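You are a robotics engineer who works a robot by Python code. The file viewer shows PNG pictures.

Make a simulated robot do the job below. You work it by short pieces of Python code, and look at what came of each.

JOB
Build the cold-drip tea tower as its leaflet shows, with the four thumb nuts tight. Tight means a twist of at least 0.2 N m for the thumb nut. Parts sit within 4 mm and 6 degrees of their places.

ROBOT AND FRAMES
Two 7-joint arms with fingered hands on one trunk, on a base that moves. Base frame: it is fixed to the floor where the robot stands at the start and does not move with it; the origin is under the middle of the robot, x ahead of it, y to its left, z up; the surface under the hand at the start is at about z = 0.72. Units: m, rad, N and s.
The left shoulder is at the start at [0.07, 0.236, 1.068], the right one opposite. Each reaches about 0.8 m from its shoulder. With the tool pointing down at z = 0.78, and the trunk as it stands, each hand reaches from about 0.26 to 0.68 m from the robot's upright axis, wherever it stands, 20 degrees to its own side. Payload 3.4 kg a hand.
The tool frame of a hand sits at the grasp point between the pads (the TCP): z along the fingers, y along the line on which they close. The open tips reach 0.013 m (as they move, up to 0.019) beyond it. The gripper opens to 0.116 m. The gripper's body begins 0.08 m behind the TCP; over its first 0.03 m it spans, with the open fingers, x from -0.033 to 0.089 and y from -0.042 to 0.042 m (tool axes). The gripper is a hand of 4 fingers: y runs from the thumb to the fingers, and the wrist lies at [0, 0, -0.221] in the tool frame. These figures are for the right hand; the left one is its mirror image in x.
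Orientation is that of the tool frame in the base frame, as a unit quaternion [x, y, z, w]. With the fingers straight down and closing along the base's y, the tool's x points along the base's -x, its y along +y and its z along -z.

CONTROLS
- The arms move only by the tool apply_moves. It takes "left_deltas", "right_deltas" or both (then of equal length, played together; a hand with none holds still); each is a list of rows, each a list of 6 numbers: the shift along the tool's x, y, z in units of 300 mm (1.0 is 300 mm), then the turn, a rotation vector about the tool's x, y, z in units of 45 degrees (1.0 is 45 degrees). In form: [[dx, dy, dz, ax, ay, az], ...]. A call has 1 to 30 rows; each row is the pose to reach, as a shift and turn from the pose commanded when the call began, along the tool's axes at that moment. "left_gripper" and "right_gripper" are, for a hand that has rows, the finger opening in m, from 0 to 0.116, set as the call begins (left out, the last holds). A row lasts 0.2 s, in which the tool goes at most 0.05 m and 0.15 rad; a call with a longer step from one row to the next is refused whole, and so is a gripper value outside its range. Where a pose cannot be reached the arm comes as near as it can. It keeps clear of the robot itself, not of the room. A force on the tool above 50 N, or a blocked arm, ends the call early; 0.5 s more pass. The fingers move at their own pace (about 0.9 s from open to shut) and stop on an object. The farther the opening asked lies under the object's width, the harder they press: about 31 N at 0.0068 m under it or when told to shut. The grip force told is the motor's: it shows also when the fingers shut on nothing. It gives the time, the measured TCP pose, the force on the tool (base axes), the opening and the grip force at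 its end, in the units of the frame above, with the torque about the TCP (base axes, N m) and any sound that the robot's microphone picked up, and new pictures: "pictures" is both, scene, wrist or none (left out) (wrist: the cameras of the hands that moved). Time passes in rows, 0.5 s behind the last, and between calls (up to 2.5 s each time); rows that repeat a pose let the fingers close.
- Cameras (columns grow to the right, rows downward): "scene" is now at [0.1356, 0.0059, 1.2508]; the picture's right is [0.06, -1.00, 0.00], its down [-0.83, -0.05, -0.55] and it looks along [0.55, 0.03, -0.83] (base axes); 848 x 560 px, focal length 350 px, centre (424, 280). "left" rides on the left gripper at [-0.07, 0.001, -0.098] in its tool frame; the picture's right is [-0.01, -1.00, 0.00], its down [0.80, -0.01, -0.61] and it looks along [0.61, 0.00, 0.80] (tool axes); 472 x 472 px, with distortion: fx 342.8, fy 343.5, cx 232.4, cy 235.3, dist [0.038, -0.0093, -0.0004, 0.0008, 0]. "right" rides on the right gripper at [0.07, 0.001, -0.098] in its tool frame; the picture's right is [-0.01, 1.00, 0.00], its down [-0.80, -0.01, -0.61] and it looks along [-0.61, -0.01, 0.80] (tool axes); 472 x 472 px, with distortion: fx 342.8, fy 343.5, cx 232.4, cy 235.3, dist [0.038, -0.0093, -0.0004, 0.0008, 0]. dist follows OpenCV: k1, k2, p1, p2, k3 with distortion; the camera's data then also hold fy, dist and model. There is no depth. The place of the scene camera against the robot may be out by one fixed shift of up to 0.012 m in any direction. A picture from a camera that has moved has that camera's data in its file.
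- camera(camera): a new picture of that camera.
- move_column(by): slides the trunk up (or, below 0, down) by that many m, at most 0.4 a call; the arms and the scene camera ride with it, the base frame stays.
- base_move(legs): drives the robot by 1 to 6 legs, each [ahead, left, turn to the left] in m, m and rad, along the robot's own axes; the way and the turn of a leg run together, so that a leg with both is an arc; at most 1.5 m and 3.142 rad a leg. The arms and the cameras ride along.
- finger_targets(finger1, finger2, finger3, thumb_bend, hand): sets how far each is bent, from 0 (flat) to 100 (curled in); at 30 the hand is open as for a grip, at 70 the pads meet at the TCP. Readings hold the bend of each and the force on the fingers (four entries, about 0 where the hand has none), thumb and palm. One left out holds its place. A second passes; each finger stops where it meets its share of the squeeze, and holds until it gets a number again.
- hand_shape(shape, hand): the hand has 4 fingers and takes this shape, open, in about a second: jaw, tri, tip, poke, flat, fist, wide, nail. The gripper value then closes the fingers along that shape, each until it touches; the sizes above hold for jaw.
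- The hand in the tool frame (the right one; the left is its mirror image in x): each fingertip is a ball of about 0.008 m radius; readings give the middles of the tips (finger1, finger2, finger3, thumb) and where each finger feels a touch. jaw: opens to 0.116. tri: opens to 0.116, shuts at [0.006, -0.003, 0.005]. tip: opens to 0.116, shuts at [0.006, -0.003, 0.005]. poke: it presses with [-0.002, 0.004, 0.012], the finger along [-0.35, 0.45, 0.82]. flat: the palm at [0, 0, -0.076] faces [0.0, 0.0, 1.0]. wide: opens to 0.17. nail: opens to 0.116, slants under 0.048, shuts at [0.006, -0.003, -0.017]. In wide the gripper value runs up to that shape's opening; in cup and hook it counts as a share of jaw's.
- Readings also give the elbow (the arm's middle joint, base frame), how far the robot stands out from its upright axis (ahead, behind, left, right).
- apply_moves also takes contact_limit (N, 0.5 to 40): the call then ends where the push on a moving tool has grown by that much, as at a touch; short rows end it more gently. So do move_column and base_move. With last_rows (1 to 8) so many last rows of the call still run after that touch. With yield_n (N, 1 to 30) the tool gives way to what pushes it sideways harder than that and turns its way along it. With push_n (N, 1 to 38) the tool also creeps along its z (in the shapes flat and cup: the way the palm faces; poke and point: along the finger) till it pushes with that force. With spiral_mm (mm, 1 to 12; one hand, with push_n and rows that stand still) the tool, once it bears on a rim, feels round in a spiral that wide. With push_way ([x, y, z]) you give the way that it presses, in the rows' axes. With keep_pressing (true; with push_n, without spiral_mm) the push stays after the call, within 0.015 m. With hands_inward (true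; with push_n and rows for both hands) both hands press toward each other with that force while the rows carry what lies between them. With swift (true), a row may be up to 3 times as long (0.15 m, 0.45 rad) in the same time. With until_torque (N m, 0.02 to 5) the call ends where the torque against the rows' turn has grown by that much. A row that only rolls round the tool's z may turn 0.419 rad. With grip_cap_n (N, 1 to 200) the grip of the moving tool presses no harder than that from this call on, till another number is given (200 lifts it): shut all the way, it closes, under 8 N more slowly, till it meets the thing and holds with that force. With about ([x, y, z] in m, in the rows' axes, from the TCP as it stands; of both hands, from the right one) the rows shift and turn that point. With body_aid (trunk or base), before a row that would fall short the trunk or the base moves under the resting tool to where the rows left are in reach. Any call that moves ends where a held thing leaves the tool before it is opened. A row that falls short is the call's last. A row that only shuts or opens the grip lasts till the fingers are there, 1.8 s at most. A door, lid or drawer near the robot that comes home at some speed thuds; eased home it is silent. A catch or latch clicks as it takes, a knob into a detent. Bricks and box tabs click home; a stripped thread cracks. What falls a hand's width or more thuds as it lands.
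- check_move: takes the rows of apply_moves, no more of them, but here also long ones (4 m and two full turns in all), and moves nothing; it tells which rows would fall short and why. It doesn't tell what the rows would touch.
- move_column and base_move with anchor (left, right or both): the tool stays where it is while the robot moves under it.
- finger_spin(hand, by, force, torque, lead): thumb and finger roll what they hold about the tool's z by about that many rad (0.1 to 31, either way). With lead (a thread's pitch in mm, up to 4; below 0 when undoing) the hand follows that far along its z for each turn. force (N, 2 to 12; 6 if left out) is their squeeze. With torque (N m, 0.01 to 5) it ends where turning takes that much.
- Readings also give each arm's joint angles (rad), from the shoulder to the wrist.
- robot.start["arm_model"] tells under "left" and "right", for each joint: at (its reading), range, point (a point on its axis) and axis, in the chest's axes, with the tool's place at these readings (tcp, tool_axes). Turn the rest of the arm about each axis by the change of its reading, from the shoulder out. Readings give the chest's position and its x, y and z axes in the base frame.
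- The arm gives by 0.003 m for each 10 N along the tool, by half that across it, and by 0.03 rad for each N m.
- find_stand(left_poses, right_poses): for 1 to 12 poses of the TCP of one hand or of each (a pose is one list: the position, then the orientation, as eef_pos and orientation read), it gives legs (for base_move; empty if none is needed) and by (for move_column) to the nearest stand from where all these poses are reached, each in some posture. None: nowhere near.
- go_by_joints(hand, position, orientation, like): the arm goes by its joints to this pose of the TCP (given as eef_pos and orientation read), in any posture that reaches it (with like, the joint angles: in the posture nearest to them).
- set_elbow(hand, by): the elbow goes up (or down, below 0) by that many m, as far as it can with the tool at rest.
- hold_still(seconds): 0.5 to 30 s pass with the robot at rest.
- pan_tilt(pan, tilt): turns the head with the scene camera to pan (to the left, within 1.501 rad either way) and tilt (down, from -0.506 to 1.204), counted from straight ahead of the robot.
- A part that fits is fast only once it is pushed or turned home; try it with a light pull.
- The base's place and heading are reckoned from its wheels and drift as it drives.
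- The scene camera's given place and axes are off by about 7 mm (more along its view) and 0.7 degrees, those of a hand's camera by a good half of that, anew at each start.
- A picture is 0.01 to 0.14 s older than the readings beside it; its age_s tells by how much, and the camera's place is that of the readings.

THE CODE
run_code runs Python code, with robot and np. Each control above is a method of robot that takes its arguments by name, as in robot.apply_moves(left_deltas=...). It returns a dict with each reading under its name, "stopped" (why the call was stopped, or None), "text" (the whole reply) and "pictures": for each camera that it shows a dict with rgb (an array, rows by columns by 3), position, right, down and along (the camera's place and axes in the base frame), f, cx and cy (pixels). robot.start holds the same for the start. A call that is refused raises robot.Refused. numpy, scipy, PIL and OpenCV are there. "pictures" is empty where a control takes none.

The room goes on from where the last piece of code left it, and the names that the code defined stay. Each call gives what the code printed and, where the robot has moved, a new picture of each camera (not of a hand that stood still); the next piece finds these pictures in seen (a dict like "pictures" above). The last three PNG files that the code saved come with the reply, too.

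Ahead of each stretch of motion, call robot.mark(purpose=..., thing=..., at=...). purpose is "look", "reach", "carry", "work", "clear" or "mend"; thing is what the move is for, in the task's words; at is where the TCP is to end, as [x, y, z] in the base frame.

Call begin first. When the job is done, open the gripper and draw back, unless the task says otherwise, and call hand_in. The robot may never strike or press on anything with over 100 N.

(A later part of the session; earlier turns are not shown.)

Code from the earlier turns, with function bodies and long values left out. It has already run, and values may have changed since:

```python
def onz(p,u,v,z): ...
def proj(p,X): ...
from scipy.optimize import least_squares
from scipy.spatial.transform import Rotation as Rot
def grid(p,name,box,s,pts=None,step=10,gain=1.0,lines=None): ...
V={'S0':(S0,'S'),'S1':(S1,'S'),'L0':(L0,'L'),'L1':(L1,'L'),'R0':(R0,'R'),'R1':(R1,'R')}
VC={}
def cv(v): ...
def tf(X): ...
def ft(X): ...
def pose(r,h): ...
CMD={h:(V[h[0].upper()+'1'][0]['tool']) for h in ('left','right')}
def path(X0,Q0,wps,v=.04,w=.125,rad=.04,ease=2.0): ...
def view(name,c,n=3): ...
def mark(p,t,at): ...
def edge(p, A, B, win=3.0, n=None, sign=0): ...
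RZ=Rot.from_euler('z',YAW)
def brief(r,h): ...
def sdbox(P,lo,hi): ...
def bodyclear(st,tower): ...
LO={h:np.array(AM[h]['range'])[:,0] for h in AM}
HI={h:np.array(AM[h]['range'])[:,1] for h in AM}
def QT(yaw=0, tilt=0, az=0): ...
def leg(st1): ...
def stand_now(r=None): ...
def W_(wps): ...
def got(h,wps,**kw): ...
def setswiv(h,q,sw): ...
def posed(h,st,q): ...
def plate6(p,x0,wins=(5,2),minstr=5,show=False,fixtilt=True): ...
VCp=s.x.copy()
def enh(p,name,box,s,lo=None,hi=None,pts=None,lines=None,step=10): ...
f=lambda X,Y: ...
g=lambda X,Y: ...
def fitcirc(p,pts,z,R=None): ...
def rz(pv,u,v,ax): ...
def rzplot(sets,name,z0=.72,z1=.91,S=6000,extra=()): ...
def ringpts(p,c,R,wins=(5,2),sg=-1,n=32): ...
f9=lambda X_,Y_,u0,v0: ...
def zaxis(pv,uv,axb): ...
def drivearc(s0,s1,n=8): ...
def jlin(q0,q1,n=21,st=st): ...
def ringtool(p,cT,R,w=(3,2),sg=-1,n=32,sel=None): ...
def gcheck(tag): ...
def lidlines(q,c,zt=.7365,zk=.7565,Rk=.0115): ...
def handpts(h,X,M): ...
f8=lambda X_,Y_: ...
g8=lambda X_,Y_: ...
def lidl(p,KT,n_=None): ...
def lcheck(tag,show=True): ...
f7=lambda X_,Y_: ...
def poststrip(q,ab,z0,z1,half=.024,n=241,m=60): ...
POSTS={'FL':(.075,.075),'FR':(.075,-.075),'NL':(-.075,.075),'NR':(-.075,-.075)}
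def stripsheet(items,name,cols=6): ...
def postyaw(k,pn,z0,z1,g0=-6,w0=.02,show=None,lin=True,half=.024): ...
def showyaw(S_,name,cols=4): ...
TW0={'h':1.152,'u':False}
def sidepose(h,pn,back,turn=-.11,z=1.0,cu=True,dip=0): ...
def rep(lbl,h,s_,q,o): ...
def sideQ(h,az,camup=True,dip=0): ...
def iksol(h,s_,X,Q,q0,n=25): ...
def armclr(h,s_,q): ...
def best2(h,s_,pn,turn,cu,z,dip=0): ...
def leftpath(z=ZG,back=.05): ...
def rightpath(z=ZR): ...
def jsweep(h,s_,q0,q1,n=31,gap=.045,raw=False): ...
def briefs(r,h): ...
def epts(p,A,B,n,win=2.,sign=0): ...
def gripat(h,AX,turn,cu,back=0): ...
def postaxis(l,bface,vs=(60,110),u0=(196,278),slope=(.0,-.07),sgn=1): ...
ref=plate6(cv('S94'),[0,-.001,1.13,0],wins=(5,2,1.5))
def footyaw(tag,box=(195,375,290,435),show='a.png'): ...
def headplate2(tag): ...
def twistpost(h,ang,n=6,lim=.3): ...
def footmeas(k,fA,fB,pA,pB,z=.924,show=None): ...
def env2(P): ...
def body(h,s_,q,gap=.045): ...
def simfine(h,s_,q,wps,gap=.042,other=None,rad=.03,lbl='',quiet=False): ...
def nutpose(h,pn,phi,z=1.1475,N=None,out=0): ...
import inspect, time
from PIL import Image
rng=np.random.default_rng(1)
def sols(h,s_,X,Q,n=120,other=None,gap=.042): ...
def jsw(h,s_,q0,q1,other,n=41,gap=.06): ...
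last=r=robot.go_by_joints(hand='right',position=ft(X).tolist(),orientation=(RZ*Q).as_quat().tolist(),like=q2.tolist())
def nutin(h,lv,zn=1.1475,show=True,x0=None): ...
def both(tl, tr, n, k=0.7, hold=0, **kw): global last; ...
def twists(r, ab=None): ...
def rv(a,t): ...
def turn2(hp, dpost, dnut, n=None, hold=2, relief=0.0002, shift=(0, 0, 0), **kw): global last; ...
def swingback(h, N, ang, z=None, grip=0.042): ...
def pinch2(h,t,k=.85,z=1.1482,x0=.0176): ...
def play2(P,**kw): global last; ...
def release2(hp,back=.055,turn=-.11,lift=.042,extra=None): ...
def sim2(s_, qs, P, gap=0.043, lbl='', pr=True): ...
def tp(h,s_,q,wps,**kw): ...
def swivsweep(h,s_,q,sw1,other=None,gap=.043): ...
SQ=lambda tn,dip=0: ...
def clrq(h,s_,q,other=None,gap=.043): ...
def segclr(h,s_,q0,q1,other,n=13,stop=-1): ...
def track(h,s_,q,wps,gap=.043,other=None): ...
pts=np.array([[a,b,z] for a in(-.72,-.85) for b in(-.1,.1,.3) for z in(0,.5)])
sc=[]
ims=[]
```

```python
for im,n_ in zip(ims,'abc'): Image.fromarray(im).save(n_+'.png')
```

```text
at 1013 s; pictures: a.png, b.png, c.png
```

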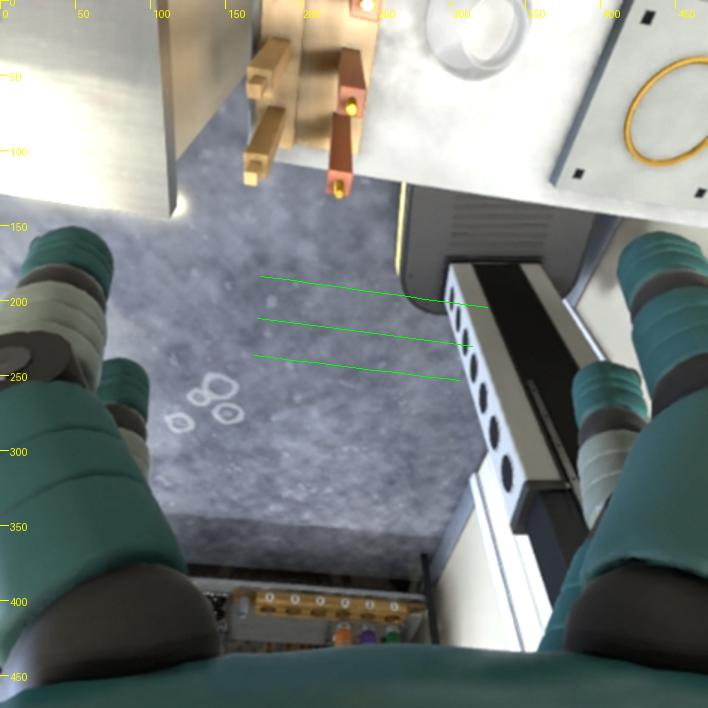

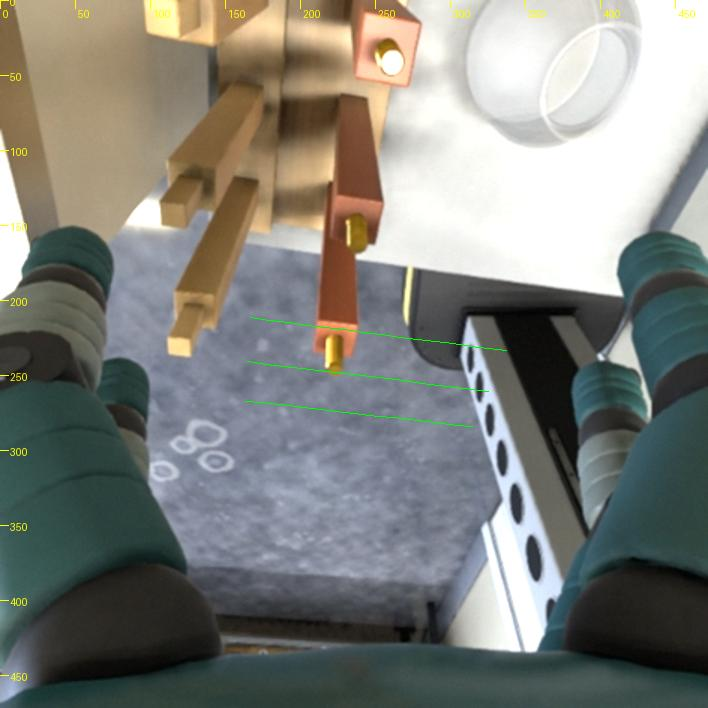

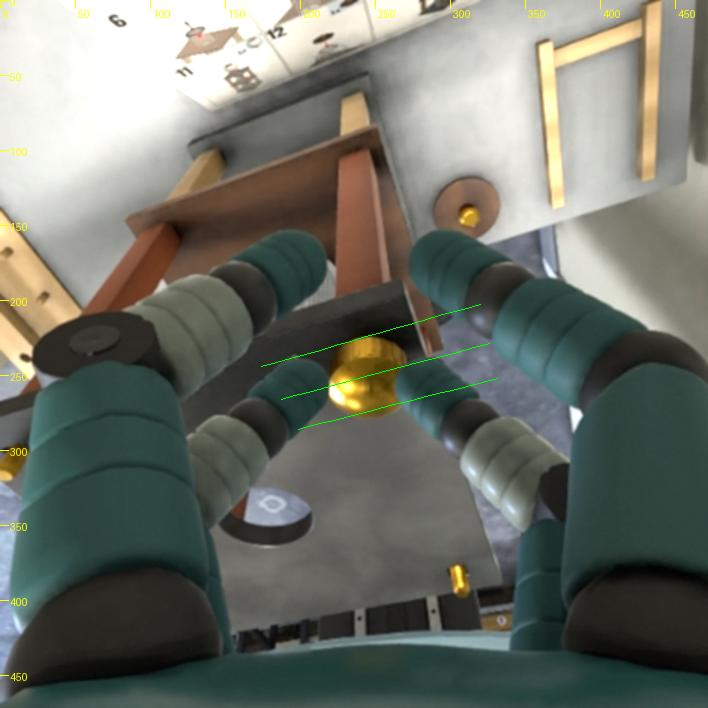

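```python
def clr2(h,s_,q,gap=.043,other=None):
    R2=Rot.from_euler('z',s_[2]).as_matrix(); o=np.array([s_[0],s_[1],s_[3]]); P,R_,X=body(h,s_,q,gap); E=env2(P)
    arm=min((v-R_)[:19].min() for v in E.values()); loc=(P[16:]-o)@R2
    ch=(np.minimum(sdbox(loc,[-.1,-.16,-.15],[.13,.16,.09]),np.linalg.norm(loc-[.03,0,.2],axis=1)-.11)-R_[16:]).min()
    return min(arm,ch)
def evalstand(s_,swL,swR,pr=False):
    qL_,e=iksol('left',s_,*nutpose('left','NR',0),[2.1,-.11,-1.64,1.71,2.06,-1.39,1.12]); qL_=setswiv('left',qL_,swL)
    qR_,e2=iksol('right',s_,*sidepose('right','NR',0,0,1.03),[-.3,.2,.2,1.9,1.8,-1.7,.1]); qR_=setswiv('right',qR_,swR); jl=9; c=9; er=max(e,e2)
    for h,q,ps in(('left',qL_,[nutpose('left','NR',-.45,1.19),nutpose('left','NR',.6),(np.array([-.04,-.14,1.195]),QT(-1.7)),nutpose('left','FR',-.45,1.19),nutpose('left','FR',.6)]),
                  ('right',qR_,[sidepose('right','NR',0,-.12,1.03),sidepose('right','NR',0,.13,1.03),sidepose('right','FR',0,-.12,1.03),sidepose('right','FR',0,.13,1.03)])):
        for X,Q in ps:
            q,e=iksol(h,s_,X,Q,q,n=10); er=max(er,e); j=min(np.minimum(q-LO[h],HI[h]-q)[[0,1,2,4,5,6]].min(),2.51-q[3],q[3]-.45); k=clr2(h,s_,q); jl=min(jl,j); c=min(c,k)
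            if pr: print(h,X.round(3),q.round(2),'jl %.2f c %.3f'%(j,k),posed(h,s_,q)[2][1].round(2))
    bc=bodyclear(s_,TW0); 
    if pr: print({k:round(v,3) for k,v in bc.items() if v<.15})
    return min(jl/.25,c/.045,min(bc.values())/.04)-er*100
x=np.array([-.36,.06,-.1,1.27,.5,-1.1]); sg=np.array([.02,.02,.08,.03,.15,.08]); b=evalstand(x[:4],*x[4:]); t0=time.time()
while time.time()-t0<60:
    y=x+rng.normal(0,1,6)*sg*rng.choice([.3,1]); v=evalstand(y[:4],*y[4:])
    if v>b: x,b=y,v
print(x.round(3),b); evalstand(x[:4],*x[4:],True); xE=x
```

```text
[-0.348  0.022 -0.134  1.267  0.372 -1.271] 1.0613352918362522
left [-0.091 -0.083  1.19 ] [ 2.    0.08 -1.42  1.87  2.03 -1.61  0.73] jl 0.40 c 0.050 [-0.    0.21  1.39]
left [-0.077 -0.095  1.148] [ 2.22  0.04 -1.72  1.86  2.19 -1.31  1.63] jl 0.44 c 0.080 [-0.03  0.2   1.43]
left [-0.04  -0.14   1.195] [ 2.23 -0.09 -1.69  1.51  2.24 -1.46  1.52] jl 0.31 c 0.105 [-0.04  0.16  1.43]
left [ 0.082 -0.094  1.19 ] [ 2.18  0.02 -1.87  1.31  2.23 -1.49  1.64] jl 0.42 c 0.095 [-0.02  0.19  1.42]
left [ 0.094 -0.08   1.148] [ 2.34 -0.05 -2.21  1.39  2.52 -1.24  2.52] jl 0.34 c 0.075 [-0.05  0.18  1.45]
right [-0.076 -0.079  1.03 ] [-0.45  0.17  0.09  2.16  1.76 -1.57  0.15] jl 0.35 c 0.064 [-0.41 -0.26  1.01]
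right [-0.074 -0.079  1.03 ] [-0.24  0.25 -0.01  2.    1.84 -1.72  0.18] jl 0.28 c 0.049 [-0.35 -0.28  1.  ]
right [ 0.074 -0.079  1.03 ] [ 0.11  0.15 -0.04  1.65  1.72 -1.53  0.19] jl 0.47 c 0.063 [-0.26 -0.27  1.  ]
right [ 0.076 -0.079  1.03 ] [ 0.32  0.17 -0.13  1.39  1.79 -1.74  0.12] jl 0.27 c 0.053 [-0.2  -0.28  1.02]
{'chest_tower': np.float64(0.113), 'legs': np.float64(0.109)}
at 1013 s; pictures: none, as the robot has not moved
```

```python
sE=(-.35,.025,-.13,1.267); sD=stand_now(); qL=np.array(last['left_joint angles']); qR=np.array(last['right_joint angles'])
qRg,e=iksol('right',sE,*sidepose('right','NR',0,0,1.03),[-.3,.2,.2,1.9,1.8,-1.7,.1]); qRg=setswiv('right',qRg,-1.27)
qLg,e=iksol('left',sE,*nutpose('left','NR',0),[2.1,-.11,-1.64,1.71,2.06,-1.39,1.12]); qLg=setswiv('left',qLg,.37)
TR=(np.array([-.155,-.09,1.03]),SQ(-.25)); TL=(np.array([-.105,-.125,1.21]),QT(-2.5))
qRt,c,jl,er=track('right',sE,qRg,[sidepose('right','NR',.027,-.12,1.03),((-.125,-.107,1.03),SQ(-.15)),TR]); print('R transit',qRt.round(2),c,jl,er,posed('right',sE,qRt)[2].round(2).ravel())
qLt,c,jl,er=track('left',sE,qLg,[nutpose('left','NR',-.4,1.185),TL]); print('L transit',qLt.round(2),c,jl,er)
X,Q,_=posed('left',sD,qL)
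wR1=[((.055,.135,1.20),QT(-2.15)),((-.05,.14,1.205),QT(-1.6)),((-.10,.135,1.205),QT(-1.4))]; wL1=[(X+[-.01,.03,0],Q)]
qs=sim2(sD,{'left':qL,'right':qR},{'left':tp('left',sD,qL,wL1,v=.01),'right':tp('right',sD,qR,wR1,v=.03)},lbl='1')
def drivesim(s0,s1,qs,lbl=''):
    for h in qs:
        out={}
        for s_ in drivearc(s0,s1,15):
            P,R_,_=body(h,s_,qs[h],.043)
            for k,v in env2(P).items(): out[k]=min(out.get(k,9),(v-R_).min())
        print('  ',lbl,h,' '.join('%s %.3f'%kv for kv in out.items() if kv[1]<.08),posed(h,s1,qs[h])[0].round(3))
    print('     body',{k:round(min(bodyclear(s_,TW0)[k] for s_ in drivearc(s0,s1,9)),3) for k in('legs','basewall','column','chest_tower','chest_counter')})
for am in(-.60,-.64,-.68):
    sM=(am,.25,.15,sD[3]); print(am); drivesim(sD,sM,qs,'back')
    sM2=(*sM[:3],1.267)
    PL,RL,_=body('left',sM2,qs['left'],.043); print('    R joints',jsw('right',sM2,qs['right'],qRt,(PL,RL),gap=.043)[0],jsweep('right',sM2,qs['right'],qRt)[:20])
    PR,RR,_=body('right',sM2,qRt,.043); print('    L joints',jsw('left',sM2,qs['left'],qLt,(PR,RR),gap=.043)[0],jsweep('left',sM2,qs['left'],qLt)[:20])
    drivesim(sM2,sE,{'left':qLt,'right':qRt},'in')
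```

```text
R transit [-0.87  0.06  0.26  2.38  1.81 -1.59 -0.04] 0.010971971430795122 0.13825878249197654 3.2998143149031155e-09 [-0.31 -0.22  1.27 -0.5  -0.22  1.07 -0.21 -0.3   1.03]
L transit [ 2.1  -0.08 -1.43  1.66  2.11 -1.6   0.99] 0.013753039026159992 0.31713468007634604 5.126557175852983e-10
   1 left err 0.000 jl 0.567 micro 0.058 plates 0.057 posts 0.038 handle 0.048 [ 0.78  0.26 -0.99  1.37  2.25 -0.84  0.12] E [-0.2   0.56  1.04] sw -0.74
   1 right err 0.000 jl 0.322 plates 0.049 posts 0.052 globe 0.033 [ 2.5   0.88 -1.79  2.15  2.34 -1.68  1.23] E [-0.17 -0.16  1.37] sw 0.37
      arms apart 0.100 rows 13
-0.6
   back left counter 0.063 micro 0.058 plates 0.075 posts 0.064 handle 0.048 [-0.112  0.171  1.044]
   back right plates 0.066 posts 0.071 globe 0.077 [-0.273  0.145  1.205]
     body {'legs': np.float64(0.087), 'basewall': np.float64(0.366), 'column': np.float64(0.377), 'chest_tower': np.float64(0.178), 'chest_counter': np.float64(0.251)}
    R joints chest 0.026 dev 0.15 sink 0.000 
    L joints plates 0.036 posts 0.048 chest 0.057 dev 0.08 sink 0.000 
   in left plates 0.066 posts 0.068 globe 0.067 [-0.105 -0.125  1.21 ]
   in right wallR 0.051 plates 0.069 posts 0.032 [-0.155 -0.09   1.03 ]
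     body {'legs': np.float64(0.112), 'basewall': np.float64(0.157), 'column': np.float64(0.302), 'chest_tower': np.float64(0.115), 'chest_counter': np.float64(0.331)}
-0.64
   back left counter 0.063 micro 0.058 plates 0.075 posts 0.064 handle 0.048 [-0.152  0.171  1.044]
   back right plates 0.066 posts 0.071 globe 0.077 [-0.313  0.145  1.205]
     body {'legs': np.float64(0.087), 'basewall': np.float64(0.366), 'column': np.float64(0.377), 'chest_tower': np.float64(0.178), 'chest_counter': np.float64(0.251)}
    R joints chest 0.026 dev 0.15 sink 0.000 
    L joints plates 0.061 chest 0.057 dev 0.08 sink 0.000 
   in left plates 0.066 posts 0.070 globe 0.073 [-0.105 -0.125  1.21 ]
   in right wallR 0.051 plates 0.069 posts 0.032 [-0.155 -0.09   1.03 ]
     body {'legs': np.float64(0.112), 'basewall': np.float64(0.157), 'column': np.float64(0.302), 'chest_tower': np.float64(0.115), 'chest_counter': np.float64(0.338)}
-0.68
   back left counter 0.063 micro 0.058 plates 0.075 posts 0.064 handle 0.048 [-0.192  0.171  1.044]
   back right plates 0.066 posts 0.071 globe 0.077 [-0.353  0.145  1.205]
     body {'legs': np.float64(0.087), 'basewall': np.float64(0.366), 'column': np.float64(0.377), 'chest_tower': np.float64(0.178), 'chest_counter': np.float64(0.251)}
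    R joints chest 0.026 dev 0.15 sink 0.000 
    L joints chest 0.057 dev 0.08 sink 0.000 
   in left plates 0.067 posts 0.071 globe 0.077 [-0.105 -0.125  1.21 ]
   in right wallR 0.051 plates 0.069 posts 0.032 [-0.155 -0.09   1.03 ]
     body {'legs': np.float64(0.112), 'basewall': np.float64(0.157), 'column': np.float64(0.302), 'chest_tower': np.float64(0.115), 'chest_counter': np.float64(0.345)}
at 1013 s; pictures: none, as the robot has not moved
```

```python
mark('clear','tea tower, to change sides',ft(wR1[-1][0]))
r=got('right',wR1,v=.028); qs['right']=np.array(r['right_joint angles']); qs['left']=np.array(r['left_joint angles'])
sD=stand_now(); sM=(-.63,.255,sD[2],sD[3]); drivesim(sD,sM,qs,'back'); print(leg(sM))
```

```text
right t 1016.0 tab [-0.102   0.1363  1.2066] lean [0.004 0.002] yaw -1.400 F [-0.3, -0.6, 0.0] T [-0.01, 0.0, 0.02] gap 0.0426 ff [0.0, 0.0, 0.0, 0.0, 0.0, 0.0]
   q [2.512, 0.881, -1.785, 2.15, 2.34, -1.689, 1.234] elbow(tab) [-0.176 -0.154  1.369] chest [-0.0128, 0.3002, 1.2177]
   back left counter 0.062 micro 0.077 plates 0.057 posts 0.034 handle 0.060 [-0.132  0.146  1.044]
   back right plates 0.070 posts 0.075 globe 0.078 [-0.302  0.15   1.209]
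     body {'legs': np.float64(0.088), 'basewall': np.float64(0.366), 'column': np.float64(0.377), 'chest_tower': np.float64(0.179), 'chest_counter': np.float64(0.251)}
[-0.19759363429812185, 0.045634873904456, 0.0]
at 1016 s; pictures: scene, right
```

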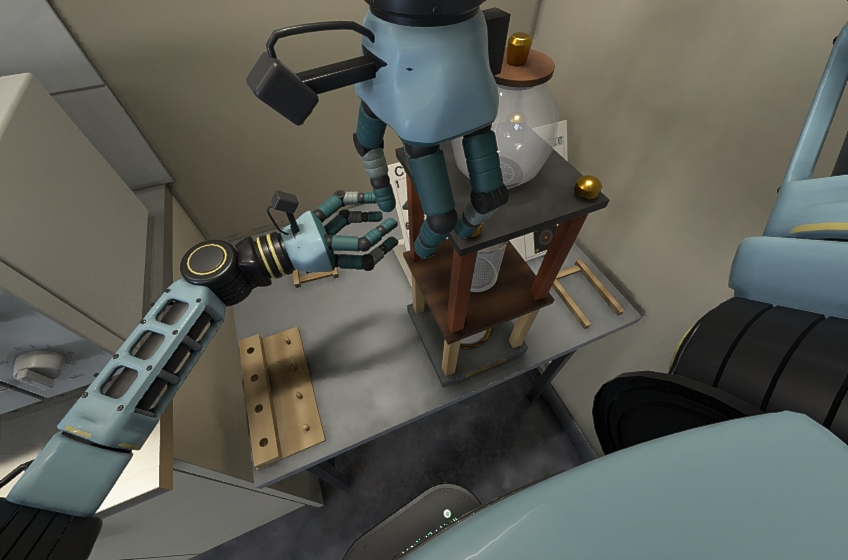

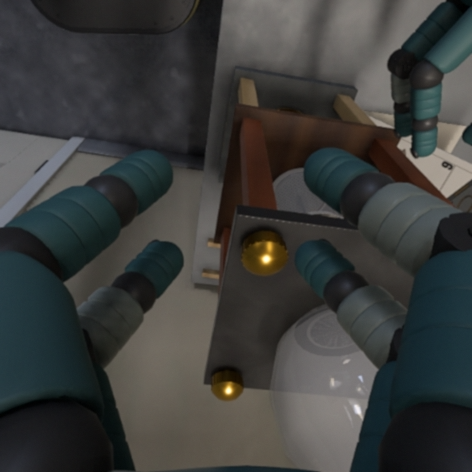

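```python
mark('mend','upper posts (right side), change of stand',ft([-.302,.15,1.257]))
last=r=robot.base_move(legs=[leg(sM)]); print(r['stopped'],np.round(stand_now(),3))
assert not r['stopped']
last=r=robot.move_column(by=.05); print(r['stopped'],np.round(stand_now(),3))
for h in('left','right'): CMD[h]=pose(r,h); qs[h]=np.array(r[h+'_joint angles'])
sM2=stand_now(); headplate2('n0')
PL,RL,_=body('left',sM2,qs['left'],.043); print('    R joints',jsw('right',sM2,qs['right'],qRt,(PL,RL),gap=.043)[0],jsweep('right',sM2,qs['right'],qRt)[:20])
PR,RR,_=body('right',sM2,qRt,.043); print('    L joints',jsw('left',sM2,qs['left'],qLt,(PR,RR),gap=.043)[0],jsweep('left',sM2,qs['left'],qLt)[:20])
for t in np.linspace(0,1,9):
    q=qs['right']+t*(qRt-qs['right']); X,Q,J=posed('right',sM2,q); print('%.2f'%t,X.round(2),J[1:].round(2).ravel(),'%.3f'%clr2('right',sM2,q))
```

```text
None [-0.628  0.253  0.156  1.217]
None [-0.626  0.254  0.156  1.267]
plate6 [-0.0111  0.0001  1.1304  0.0061] [1, 13, 8, 8] 2
   plate moved [-0.0105  0.0008 -0.0009  0.0016]
    R joints chest 0.027 arm 0.066 dev 0.14 sink 0.000 
    L joints plates 0.030 posts 0.042 chest 0.057 dev 0.09 sink 0.000 
0.00 [-0.3   0.15  1.26] [-0.37 -0.14  1.42 -0.3   0.15  1.48] 0.116
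0.12 [-0.33  0.19  1.21] [-0.31 -0.11  1.38 -0.29  0.19  1.42] 0.100
0.25 [-0.37  0.23  1.17] [-0.27 -0.08  1.3  -0.29  0.21  1.38] 0.077
0.38 [-0.41  0.26  1.16] [-0.27 -0.06  1.2  -0.29  0.21  1.34] 0.045
0.50 [-0.43  0.28  1.17] [-0.31 -0.04  1.11 -0.27  0.2   1.29] 0.028
0.62 [-0.43  0.29  1.18] [-0.38 -0.03  1.04 -0.26  0.16  1.24] 0.033
0.75 [-0.4   0.28  1.16] [-0.49 -0.03  1.   -0.27  0.11  1.16] 0.053
0.88 [-0.39  0.25  1.11] [-0.6  -0.03  1.01 -0.32  0.05  1.08] 0.053
1.00 [-0.41  0.2   1.03] [-0.7  -0.02  1.07 -0.4  -0.02  1.03] 0.051
at 1019 s; pictures: scene, right, left
```

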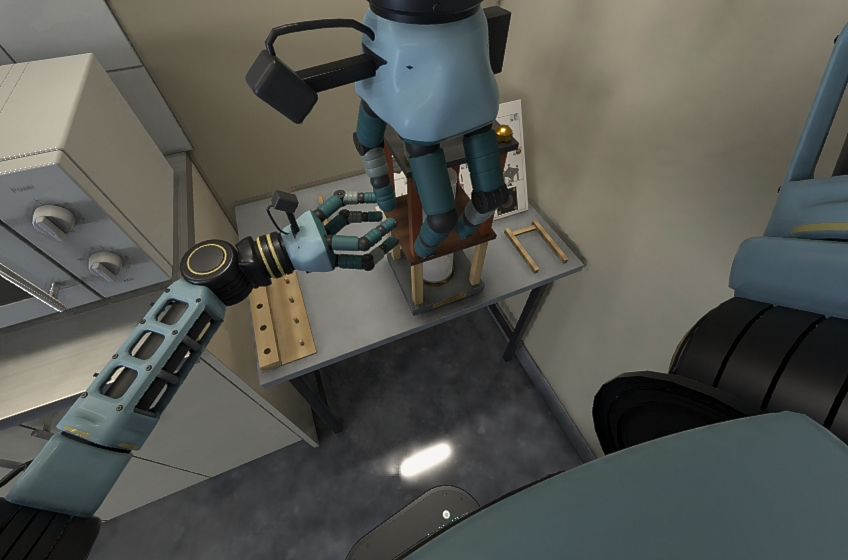

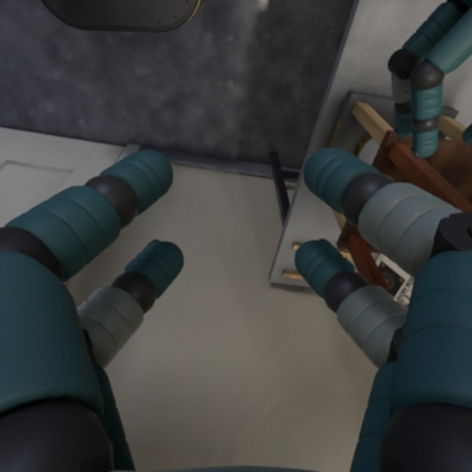

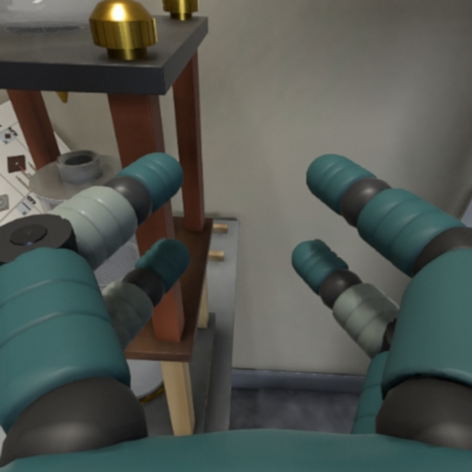

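```python
def gojoints(h,q):
    global last
    s_=stand_now(); X,Q,_=posed(h,s_,q)
    last=r=robot.go_by_joints(hand=h,position=ft(X).tolist(),orientation=(RZ*Q).as_quat().tolist(),like=[float(v) for v in q]); CMD[h]=pose(r,h); return r
mark('mend','upper post (near right), to square it',ft(posed('right',sM2,qRt)[0]))
r=gojoints('right',qRt); briefs(r,'right'); qs['right']=np.array(r['right_joint angles'])
for t in np.linspace(0,1,11):
    q=qs['left']+t*(qLt-qs['left']); X,Q,J=posed('left',sM2,q); P,R_,_=body('left',sM2,q,.043); print('%.2f'%t,X.round(3),J[1:].round(2).ravel(),{k:round((v-R_).min(),3) for k,v in env2(P).items() if (v-R_).min()<.07})
```

```text
right t 1024.2 tab [-0.4066  0.199   1.03  ] turn 0.036 dip -0.000 roll 0.000 F [ 0.3 -0.4  0.1] T [ 0.01  0.   -0.02] gap 0.0422 ff [0.1, 0.0, 0.0, 0.0, 0.0, 0.0]
   q [-0.866, 0.103, 0.255, 2.372, 1.829, -1.553, -0.04] elbow [-0.701 -0.03   1.07 ] chest 1.2681 stopped None
0.00 [-0.127  0.148  1.093] [-0.39  0.55  1.09 -0.14  0.37  1.09] {'plates': np.float64(0.043), 'posts': np.float64(0.052)}
0.10 [-0.154  0.127  1.14 ] [-0.37  0.54  1.12 -0.14  0.35  1.15] {'plates': np.float64(0.03), 'posts': np.float64(0.043)}
0.20 [-0.186  0.111  1.176] [-0.35  0.54  1.15 -0.14  0.32  1.21] {'plates': np.float64(0.054), 'posts': np.float64(0.066)}
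0.30 [-0.22   0.101  1.201] [-0.34  0.53  1.18 -0.15  0.3   1.26] {}
0.40 [-0.254  0.097  1.216] [-0.33  0.53  1.21 -0.17  0.28  1.3 ] {}
0.50 [-0.284  0.098  1.223] [-0.32  0.52  1.25 -0.2   0.26  1.34] {}
0.60 [-0.31   0.105  1.223] [-0.32  0.52  1.28 -0.22  0.24  1.37] {}
0.70 [-0.329  0.117  1.219] [-0.32  0.51  1.31 -0.26  0.22  1.4 ] {}
0.80 [-0.341  0.134  1.214] [-0.33  0.5   1.35 -0.29  0.21  1.42] {}
0.90 [-0.348  0.155  1.21 ] [-0.34  0.49  1.38 -0.32  0.19  1.43] {}
1.00 [-0.348  0.178  1.21 ] [-0.36  0.48  1.41 -0.35  0.18  1.43] {}
at 1024 s; pictures: scene, right
```

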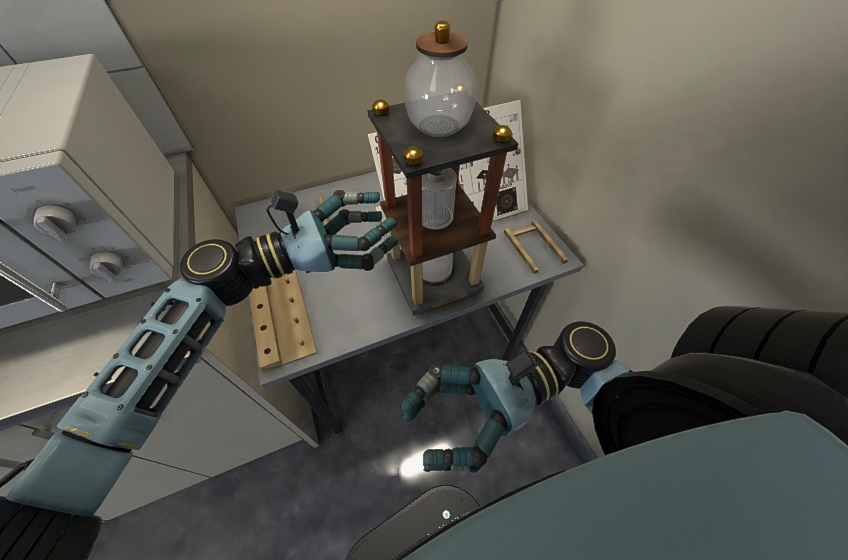

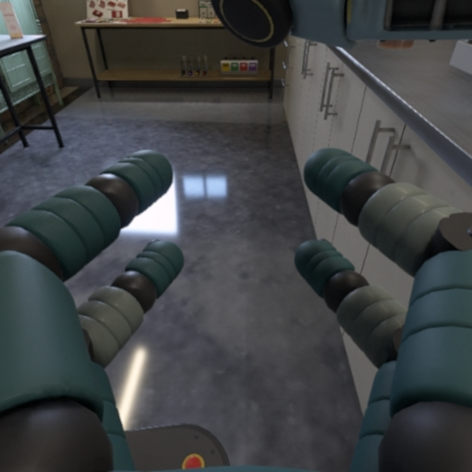

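```python
view('Sn1','scene'); VC['Sn1']=VCp; x=plate6(cv('Sn1'),[-.005,0,1.131,0],wins=(6,3,1.5),show=True); print((x-ref).round(4))
lv=view('Ln1','left'); cs=[ft([a,b,z]) for a,b,z in((-.095,.095,1.131),(-.095,.095,1.121),(-.095,-.095,1.131),(-.095,.095,.924),(-.095,-.095,.924),(-.075,.075,1.155))]
grid(lv,'b.png',(0,0,300,400),2.5,pts=proj(lv,np.array(cs)),gain=1.5,step=20)
```

```text
plate6 [0.0017 0.0005 1.1307 0.0078] [4, 13, 21, 14] 3
[ 0.0023  0.0012 -0.0005  0.0034]
at 1024 s; pictures: b.png
```

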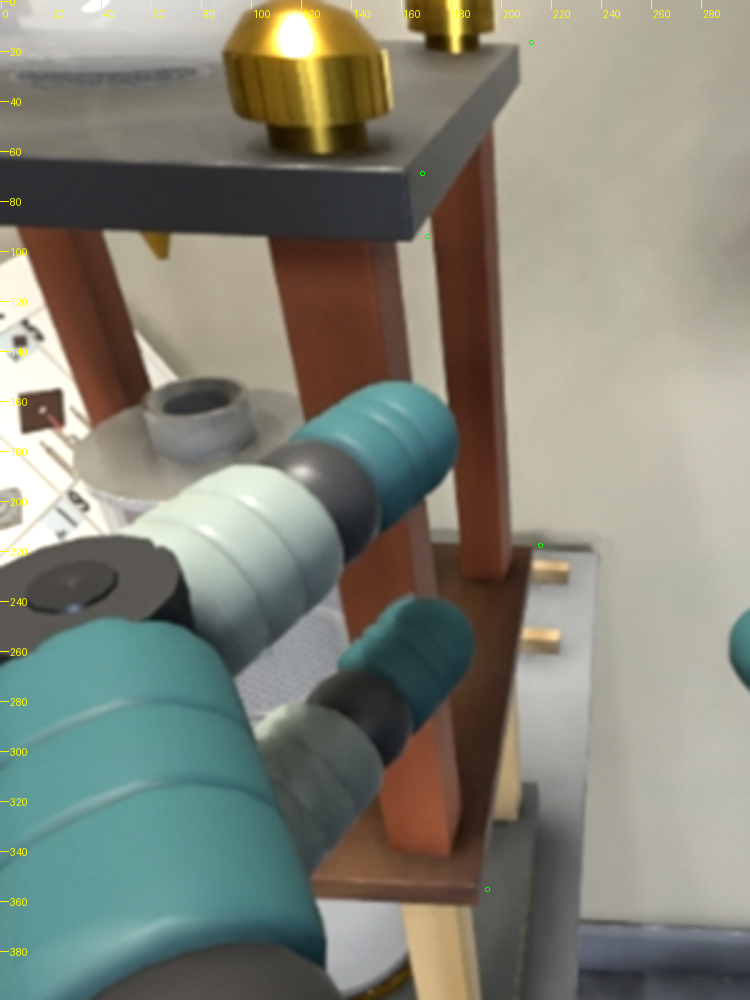

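```python
mark('mend','thumb nut (near right), to square its upper post',ft(posed('left',stand_now(),qLt)[0]))
r=gojoints('left',qLt); brief(r,'left'); qs={h:np.array(r[h+'_joint angles']) for h in('left','right')}
sM2=stand_now(); sE=(-.35,.025,-.13,sM2[3]); drivesim(sM2,sE,qs,'in'); print(leg(sE))
```

```text
left t 1026.5 tab [-0.3507  0.1786  1.212 ] lean [-0.002 -0.004] yaw -2.215 F [0.3, -0.6, 0.4] T [-0.02, -0.01, -0.01] gap 0.042 ff [0.1, 0.1, 0.0, 0.0, 0.0, 0.0]
   q [2.089, -0.087, -1.419, 1.655, 2.094, -1.616, 0.995] elbow(tab) [-0.356  0.483  1.405] chest [-0.2086, 0.3437, 1.2679]
   in left plates 0.070 posts 0.072 globe 0.071 [-0.104 -0.125  1.213]
   in right wallR 0.049 plates 0.066 posts 0.029 [-0.152 -0.092  1.032]
     body {'legs': np.float64(0.112), 'basewall': np.float64(0.157), 'column': np.float64(0.302), 'chest_tower': np.float64(0.115), 'chest_counter': np.float64(0.335)}
[0.27580874266312644, -0.23344490936420031, -0.28571824508555765]
at 1026 s; pictures: scene, right, left
```

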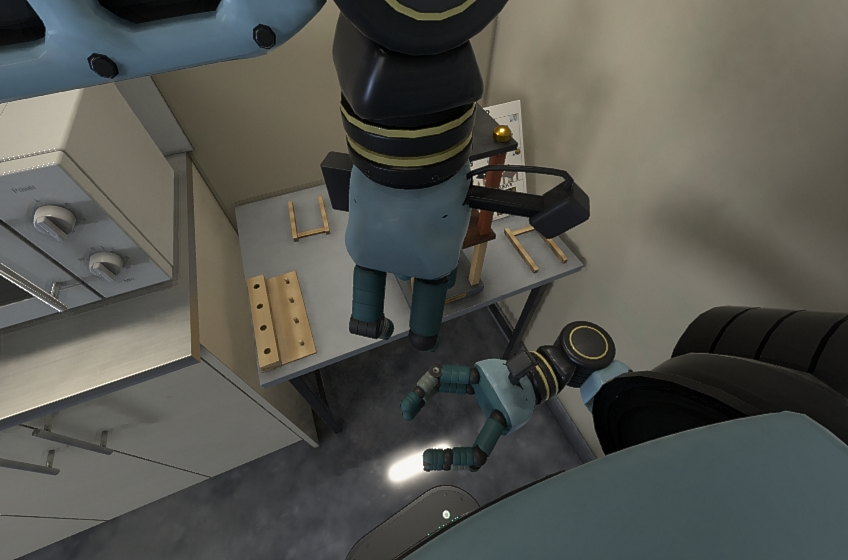

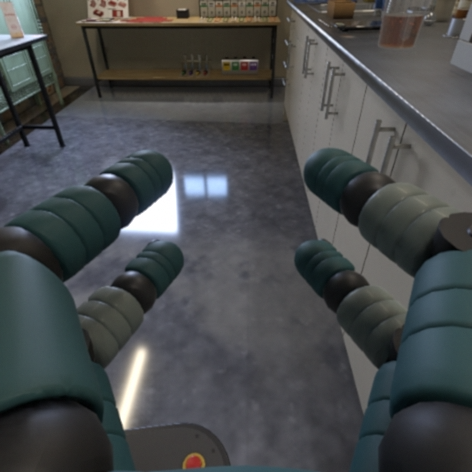

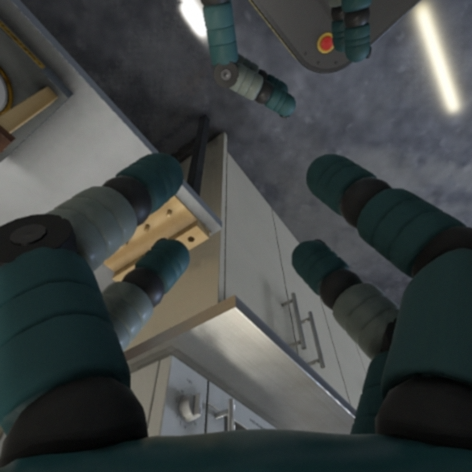

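```python
sE=(-.353,.025,-.13,sM2[3])
mark('mend','upper post (near right), to square it',ft([-.155,-.092,1.032]))
last=r=robot.base_move(legs=[leg(sE)]); print(r['stopped'],np.round(stand_now(),4))
last=r=robot.pan_tilt(pan=0.0,tilt=.95)
for h in('left','right'): CMD[h]=pose(r,h); qs[h]=np.array(r[h+'_joint angles'])
brief(r,'left'); briefs(r,'right')
view('Se0','scene'); VC['Se0']=VCp; lv=view('Le0','left'); RV=view('Re0','right')
xl=plate6(lv,[0.002,0,1.131,0],wins=(12,6,3,1.5),show=True)
cs=[ft([a,b,z]) for a,b,z in((-.095,-.095,1.131),(-.095,-.095,1.121),(-.095,.095,1.131),(-.095,.095,.924),(-.095,-.095,.924),(.095,-.095,.924))]
grid(RV,'b.png',(0,0,472,472),2,pts=proj(RV,np.array(cs)),gain=1.5,step=20)
```

```text
None [-0.3503  0.0222 -0.1411  1.2658]
left t 1030.6 tab [-0.1081 -0.1277  1.2113] lean [-0.004  0.   ] yaw -2.511 F [0.1, 0.0, -0.2] T [0.02, -0.01, 0.0] gap 0.042 ff [0.1, 0.0, 0.1, 0.0, 0.0, 0.0]
   q [2.089, -0.087, -1.419, 1.651, 2.096, -1.618, 0.993] elbow(tab) [-0.021  0.168  1.406] chest [0.0323, 0.0773, 1.2664]
right t 1030.6 tab [-0.1553 -0.0932  1.0302] turn -0.256 dip 0.001 roll -0.001 F [ 0.2 -0.6 -0.4] T [0.02 0.   0.02] gap 0.0422 ff [0.0, 0.0, 0.0, 0.0, 0.1, 0.1]
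   q [-0.866, 0.105, 0.255, 2.372, 1.829, -1.553, -0.037] elbow [-0.503 -0.23   1.069] chest 1.2664 stopped None
plate6 [ 0.0012 -0.0004  1.1307  0.0064] [7, 12, 16, 17] 2
at 1031 s; pictures: scene, right, left, a.png, b.png
```

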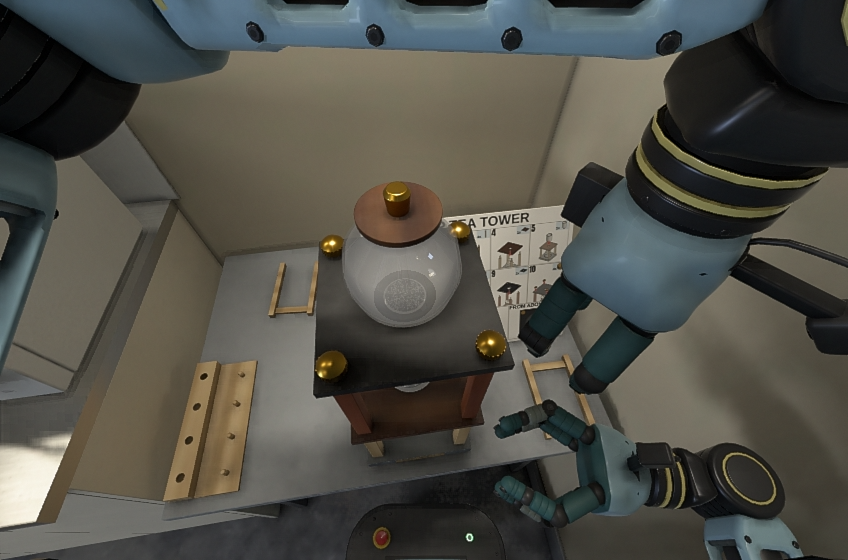

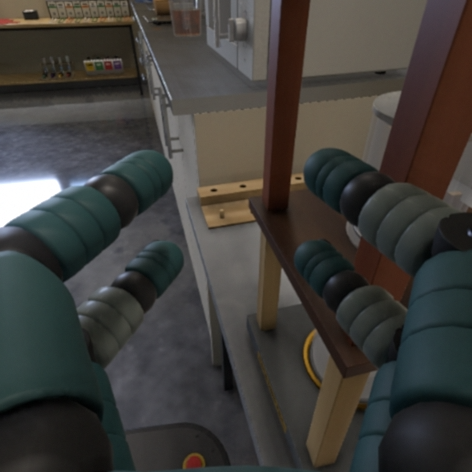

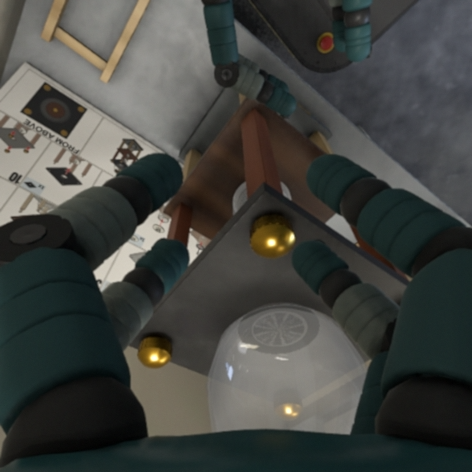

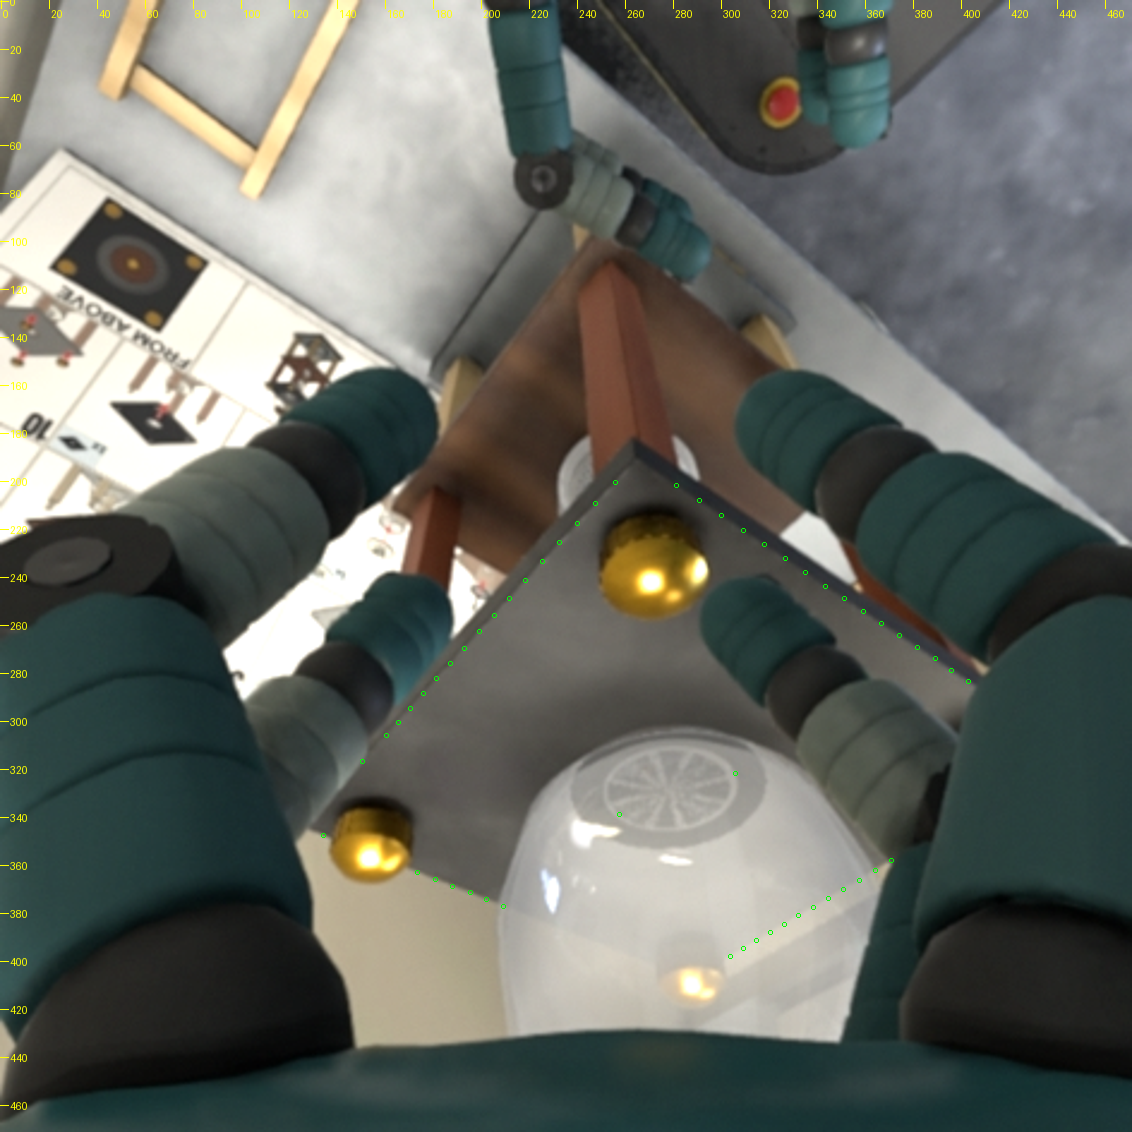

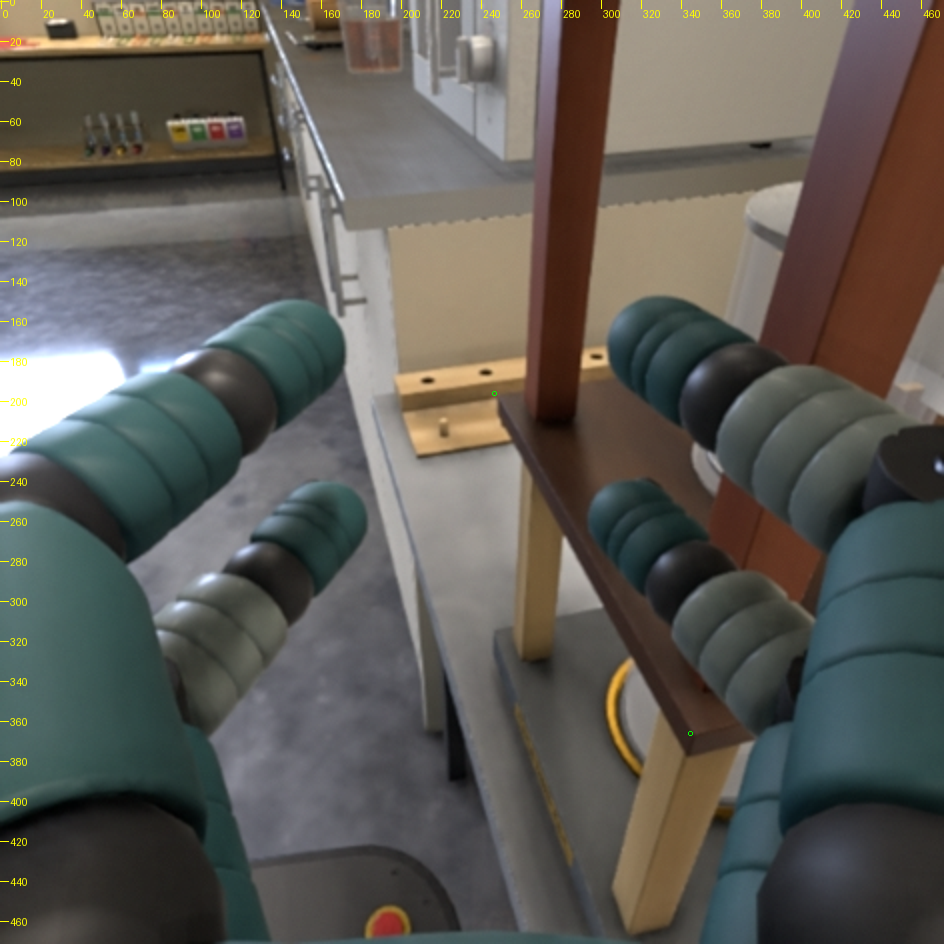

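```python
refD=ref.copy(); ref=plate6(cv('Se0'),[0.001,0,1.131,0.005],wins=(8,4,2,1.5))
for z0,z1 in((.94,.98),(.98,1.02),(1.02,1.06)): print('NR',np.round(postyaw('Le0','NR',z0,z1,g0=-6,lin=False),1))
print('NR right cam',np.round(postyaw('Re0','NR',1.05,1.08,g0=-6,lin=False),1),'NL',np.round(postyaw('Re0','NL',.95,1.0,g0=-3,lin=False),1))
print('FR',np.round(postyaw('Le0','FR',.935,.96,g0=-6,lin=False),1))
x,t=nutin('left',lv,zn=1.1472,x0=[-.074,-.076],show=False)
sE=stand_now()
gR=lambda pn,back,turn,d=(.0015,-.0005): gripat('right',[POSTS[pn][0]+d[0],POSTS[pn][1]+d[1],1.03],turn,True,back)
wR=[((-.135,-.110,1.03),SQ(-.17)),gR('NR',.027,-.12)]; wL=[nutpose('left','NR',-.4,1.183,N=x)]
q2=sim2(sE,qs,{'left':tp('left',sE,qs['left'],wL,v=.012),'right':tp('right',sE,qs['right'],wR,v=.015,rad=.015)})
q3=sim2(sE,q2,{'left':tp('left',sE,q2['left'],[nutpose('left','NR',-.4,N=x),nutpose('left','NR',.65,N=x)],v=.012,rad=.001),'right':tp('right',sE,q2['right'],[gR('NR',0,-.12),gR('NR',0,.13)],v=.015,rad=.001)})
```

```text
plate6 [-0.0081  0.0006  1.1315  0.0075] [2, 16, 22, 21] 3
NR [-4.1 20.4  1.1]
NR [-6.  19.7  1. ]
NR [-5.9 19.9  0.9]
NR right cam [-8.3 20.   0.5] NL [-3.2 19.9  0.9]
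FR [-3.9 19.4  1.3]
   nut [-0.0753 -0.0765  1.1472] in tool [ 0.0569 -0.0219  0.0641] 16 21
    left err 0.000 jl 0.326 plates 0.039 posts 0.043 globe 0.034 chest 0.055 [ 2.    0.08 -1.44  1.87  2.03 -1.59  0.78] E [-0.    0.21  1.38] sw 0.29
    right err 0.000 jl 0.157 wallR 0.028 posts 0.013 [-0.43  0.24  0.15  2.12  1.86 -1.59  0.14] E [-0.41 -0.28  1.01] sw -1.17
      arms apart 0.073 rows 8
    left err 0.000 jl 0.420 plates 0.003 posts 0.011 globe 0.016 chest 0.055 [ 2.08  0.05 -1.62  1.84  2.06 -1.43  1.75] E [-0.01  0.2   1.4 ] sw 0.44
    right err 0.000 jl 0.300 wallR 0.034 posts 0.009 cyl 0.038 [-0.21  0.28 -0.02  1.98  1.87 -1.71  0.18] E [-0.35 -0.29  1.  ] sw -1.22
      arms apart 0.043 rows 14
at 1031 s; pictures: none, as the robot has not moved
```

```python
def plate3(tag,x0=None,show=False):
    view('S'+tag,'scene',n=3); VC['S'+tag]=VCp; p=cv('S'+tag); x=np.array(ref3 if x0 is None else x0,float); H,W=p['rgb'].shape[:2]; z=1.131
    for w in(6,3,1.5):
        obs=[]
        for k in range(4):
            R_=Rot.from_euler('z',k*np.pi/2+x[2])
            for s in np.arange(-.09,.085,.006):
                a,b=proj(p,np.array([ft(R_.apply([.095,s+d,0])+[x[0],x[1],z]) for d in(0,.005)]))
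                with np.errstate(all='ignore'): e,m=edge(p,a,b,w)
                if np.isfinite(e).all() and m>5: obs.append((k,tf(onz(p,*e,z))))
        s=least_squares(lambda x:np.array([Rot.from_euler('z',-k*np.pi/2-x[2]).apply(P-[x[0],x[1],0])[0]-.095 for k,P in obs])*1e3,x,x_scale=1e-3,loss='cauchy',f_scale=.3); x=s.x
    print('   plate',x.round(4),'moved',(x-ref3).round(4),[int(sum(abs(f)<.6 for f,o in zip(s.fun,obs) if o[0]==k)) for k in range(4)]); return x
ref3=np.array([0,0,.005]); ref3=plate3('e1',[-.002,0,.005])
mark('mend','thumb nut (near right) and its upper post',ft(wR[-1][0]))
r=play2({'left':path(*CMD['left'],W_(wL),v=.012),'right':path(*CMD['right'],W_(wR),v=.015,rad=.015)}); brief(r,'left'); briefs(r,'right')
lv=view('Le1','left',n=5); RV=view('Re1','right',n=5); x,t=nutin('left',lv,zn=1.1472,x0=x,show=False)
for z0,z1 in((.94,.98),(.98,1.02),(1.02,1.06)): print('NR',np.round(postyaw('Le1','NR',z0,z1,g0=-6,lin=False),1))
grid(RV,'a.png',(190,300,300,370),10,gain=1.8,step=5)
```

```text
plate [-0.0037  0.0006  0.0086] moved [-0.0037  0.0006  0.0036] [5, 23, 20, 29]
left t 1032.6 tab [-0.0917 -0.083   1.1851] lean [ 0.005 -0.003] yaw -2.756 F [0.0, -0.7, 0.3] T [0.02, 0.02, 0.0] gap 0.042 ff [0.0, 0.0, 0.0, 0.0, 0.0, 0.1]
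   q [1.991, 0.08, -1.429, 1.871, 2.016, -1.6, 0.784] elbow(tab) [-0.002  0.208  1.383] chest [0.0331, 0.0765, 1.2672]
right t 1032.6 tab [-0.0781 -0.1075  1.0294] turn -0.121 dip -0.000 roll 0.000 F [ 0.7 -0.5  0.2] T [-0.01  0.01 -0.01] gap 0.0422 ff [0.1, 0.0, 0.0, 0.0, 0.0, 0.0]
   q [-0.431, 0.25, 0.15, 2.126, 1.862, -1.583, 0.141] elbow [-0.408 -0.277  1.014] chest 1.2672 stopped None
   nut [-0.0741 -0.0757  1.1472] in tool [ 0.0189 -0.0002  0.0373] 23 24
NR [-5.  20.3  1. ]
NR [-6.3 19.2  0.9]
NR [-4.4 20.3  0.8]
at 1033 s; pictures: scene, right, left, a.png
```

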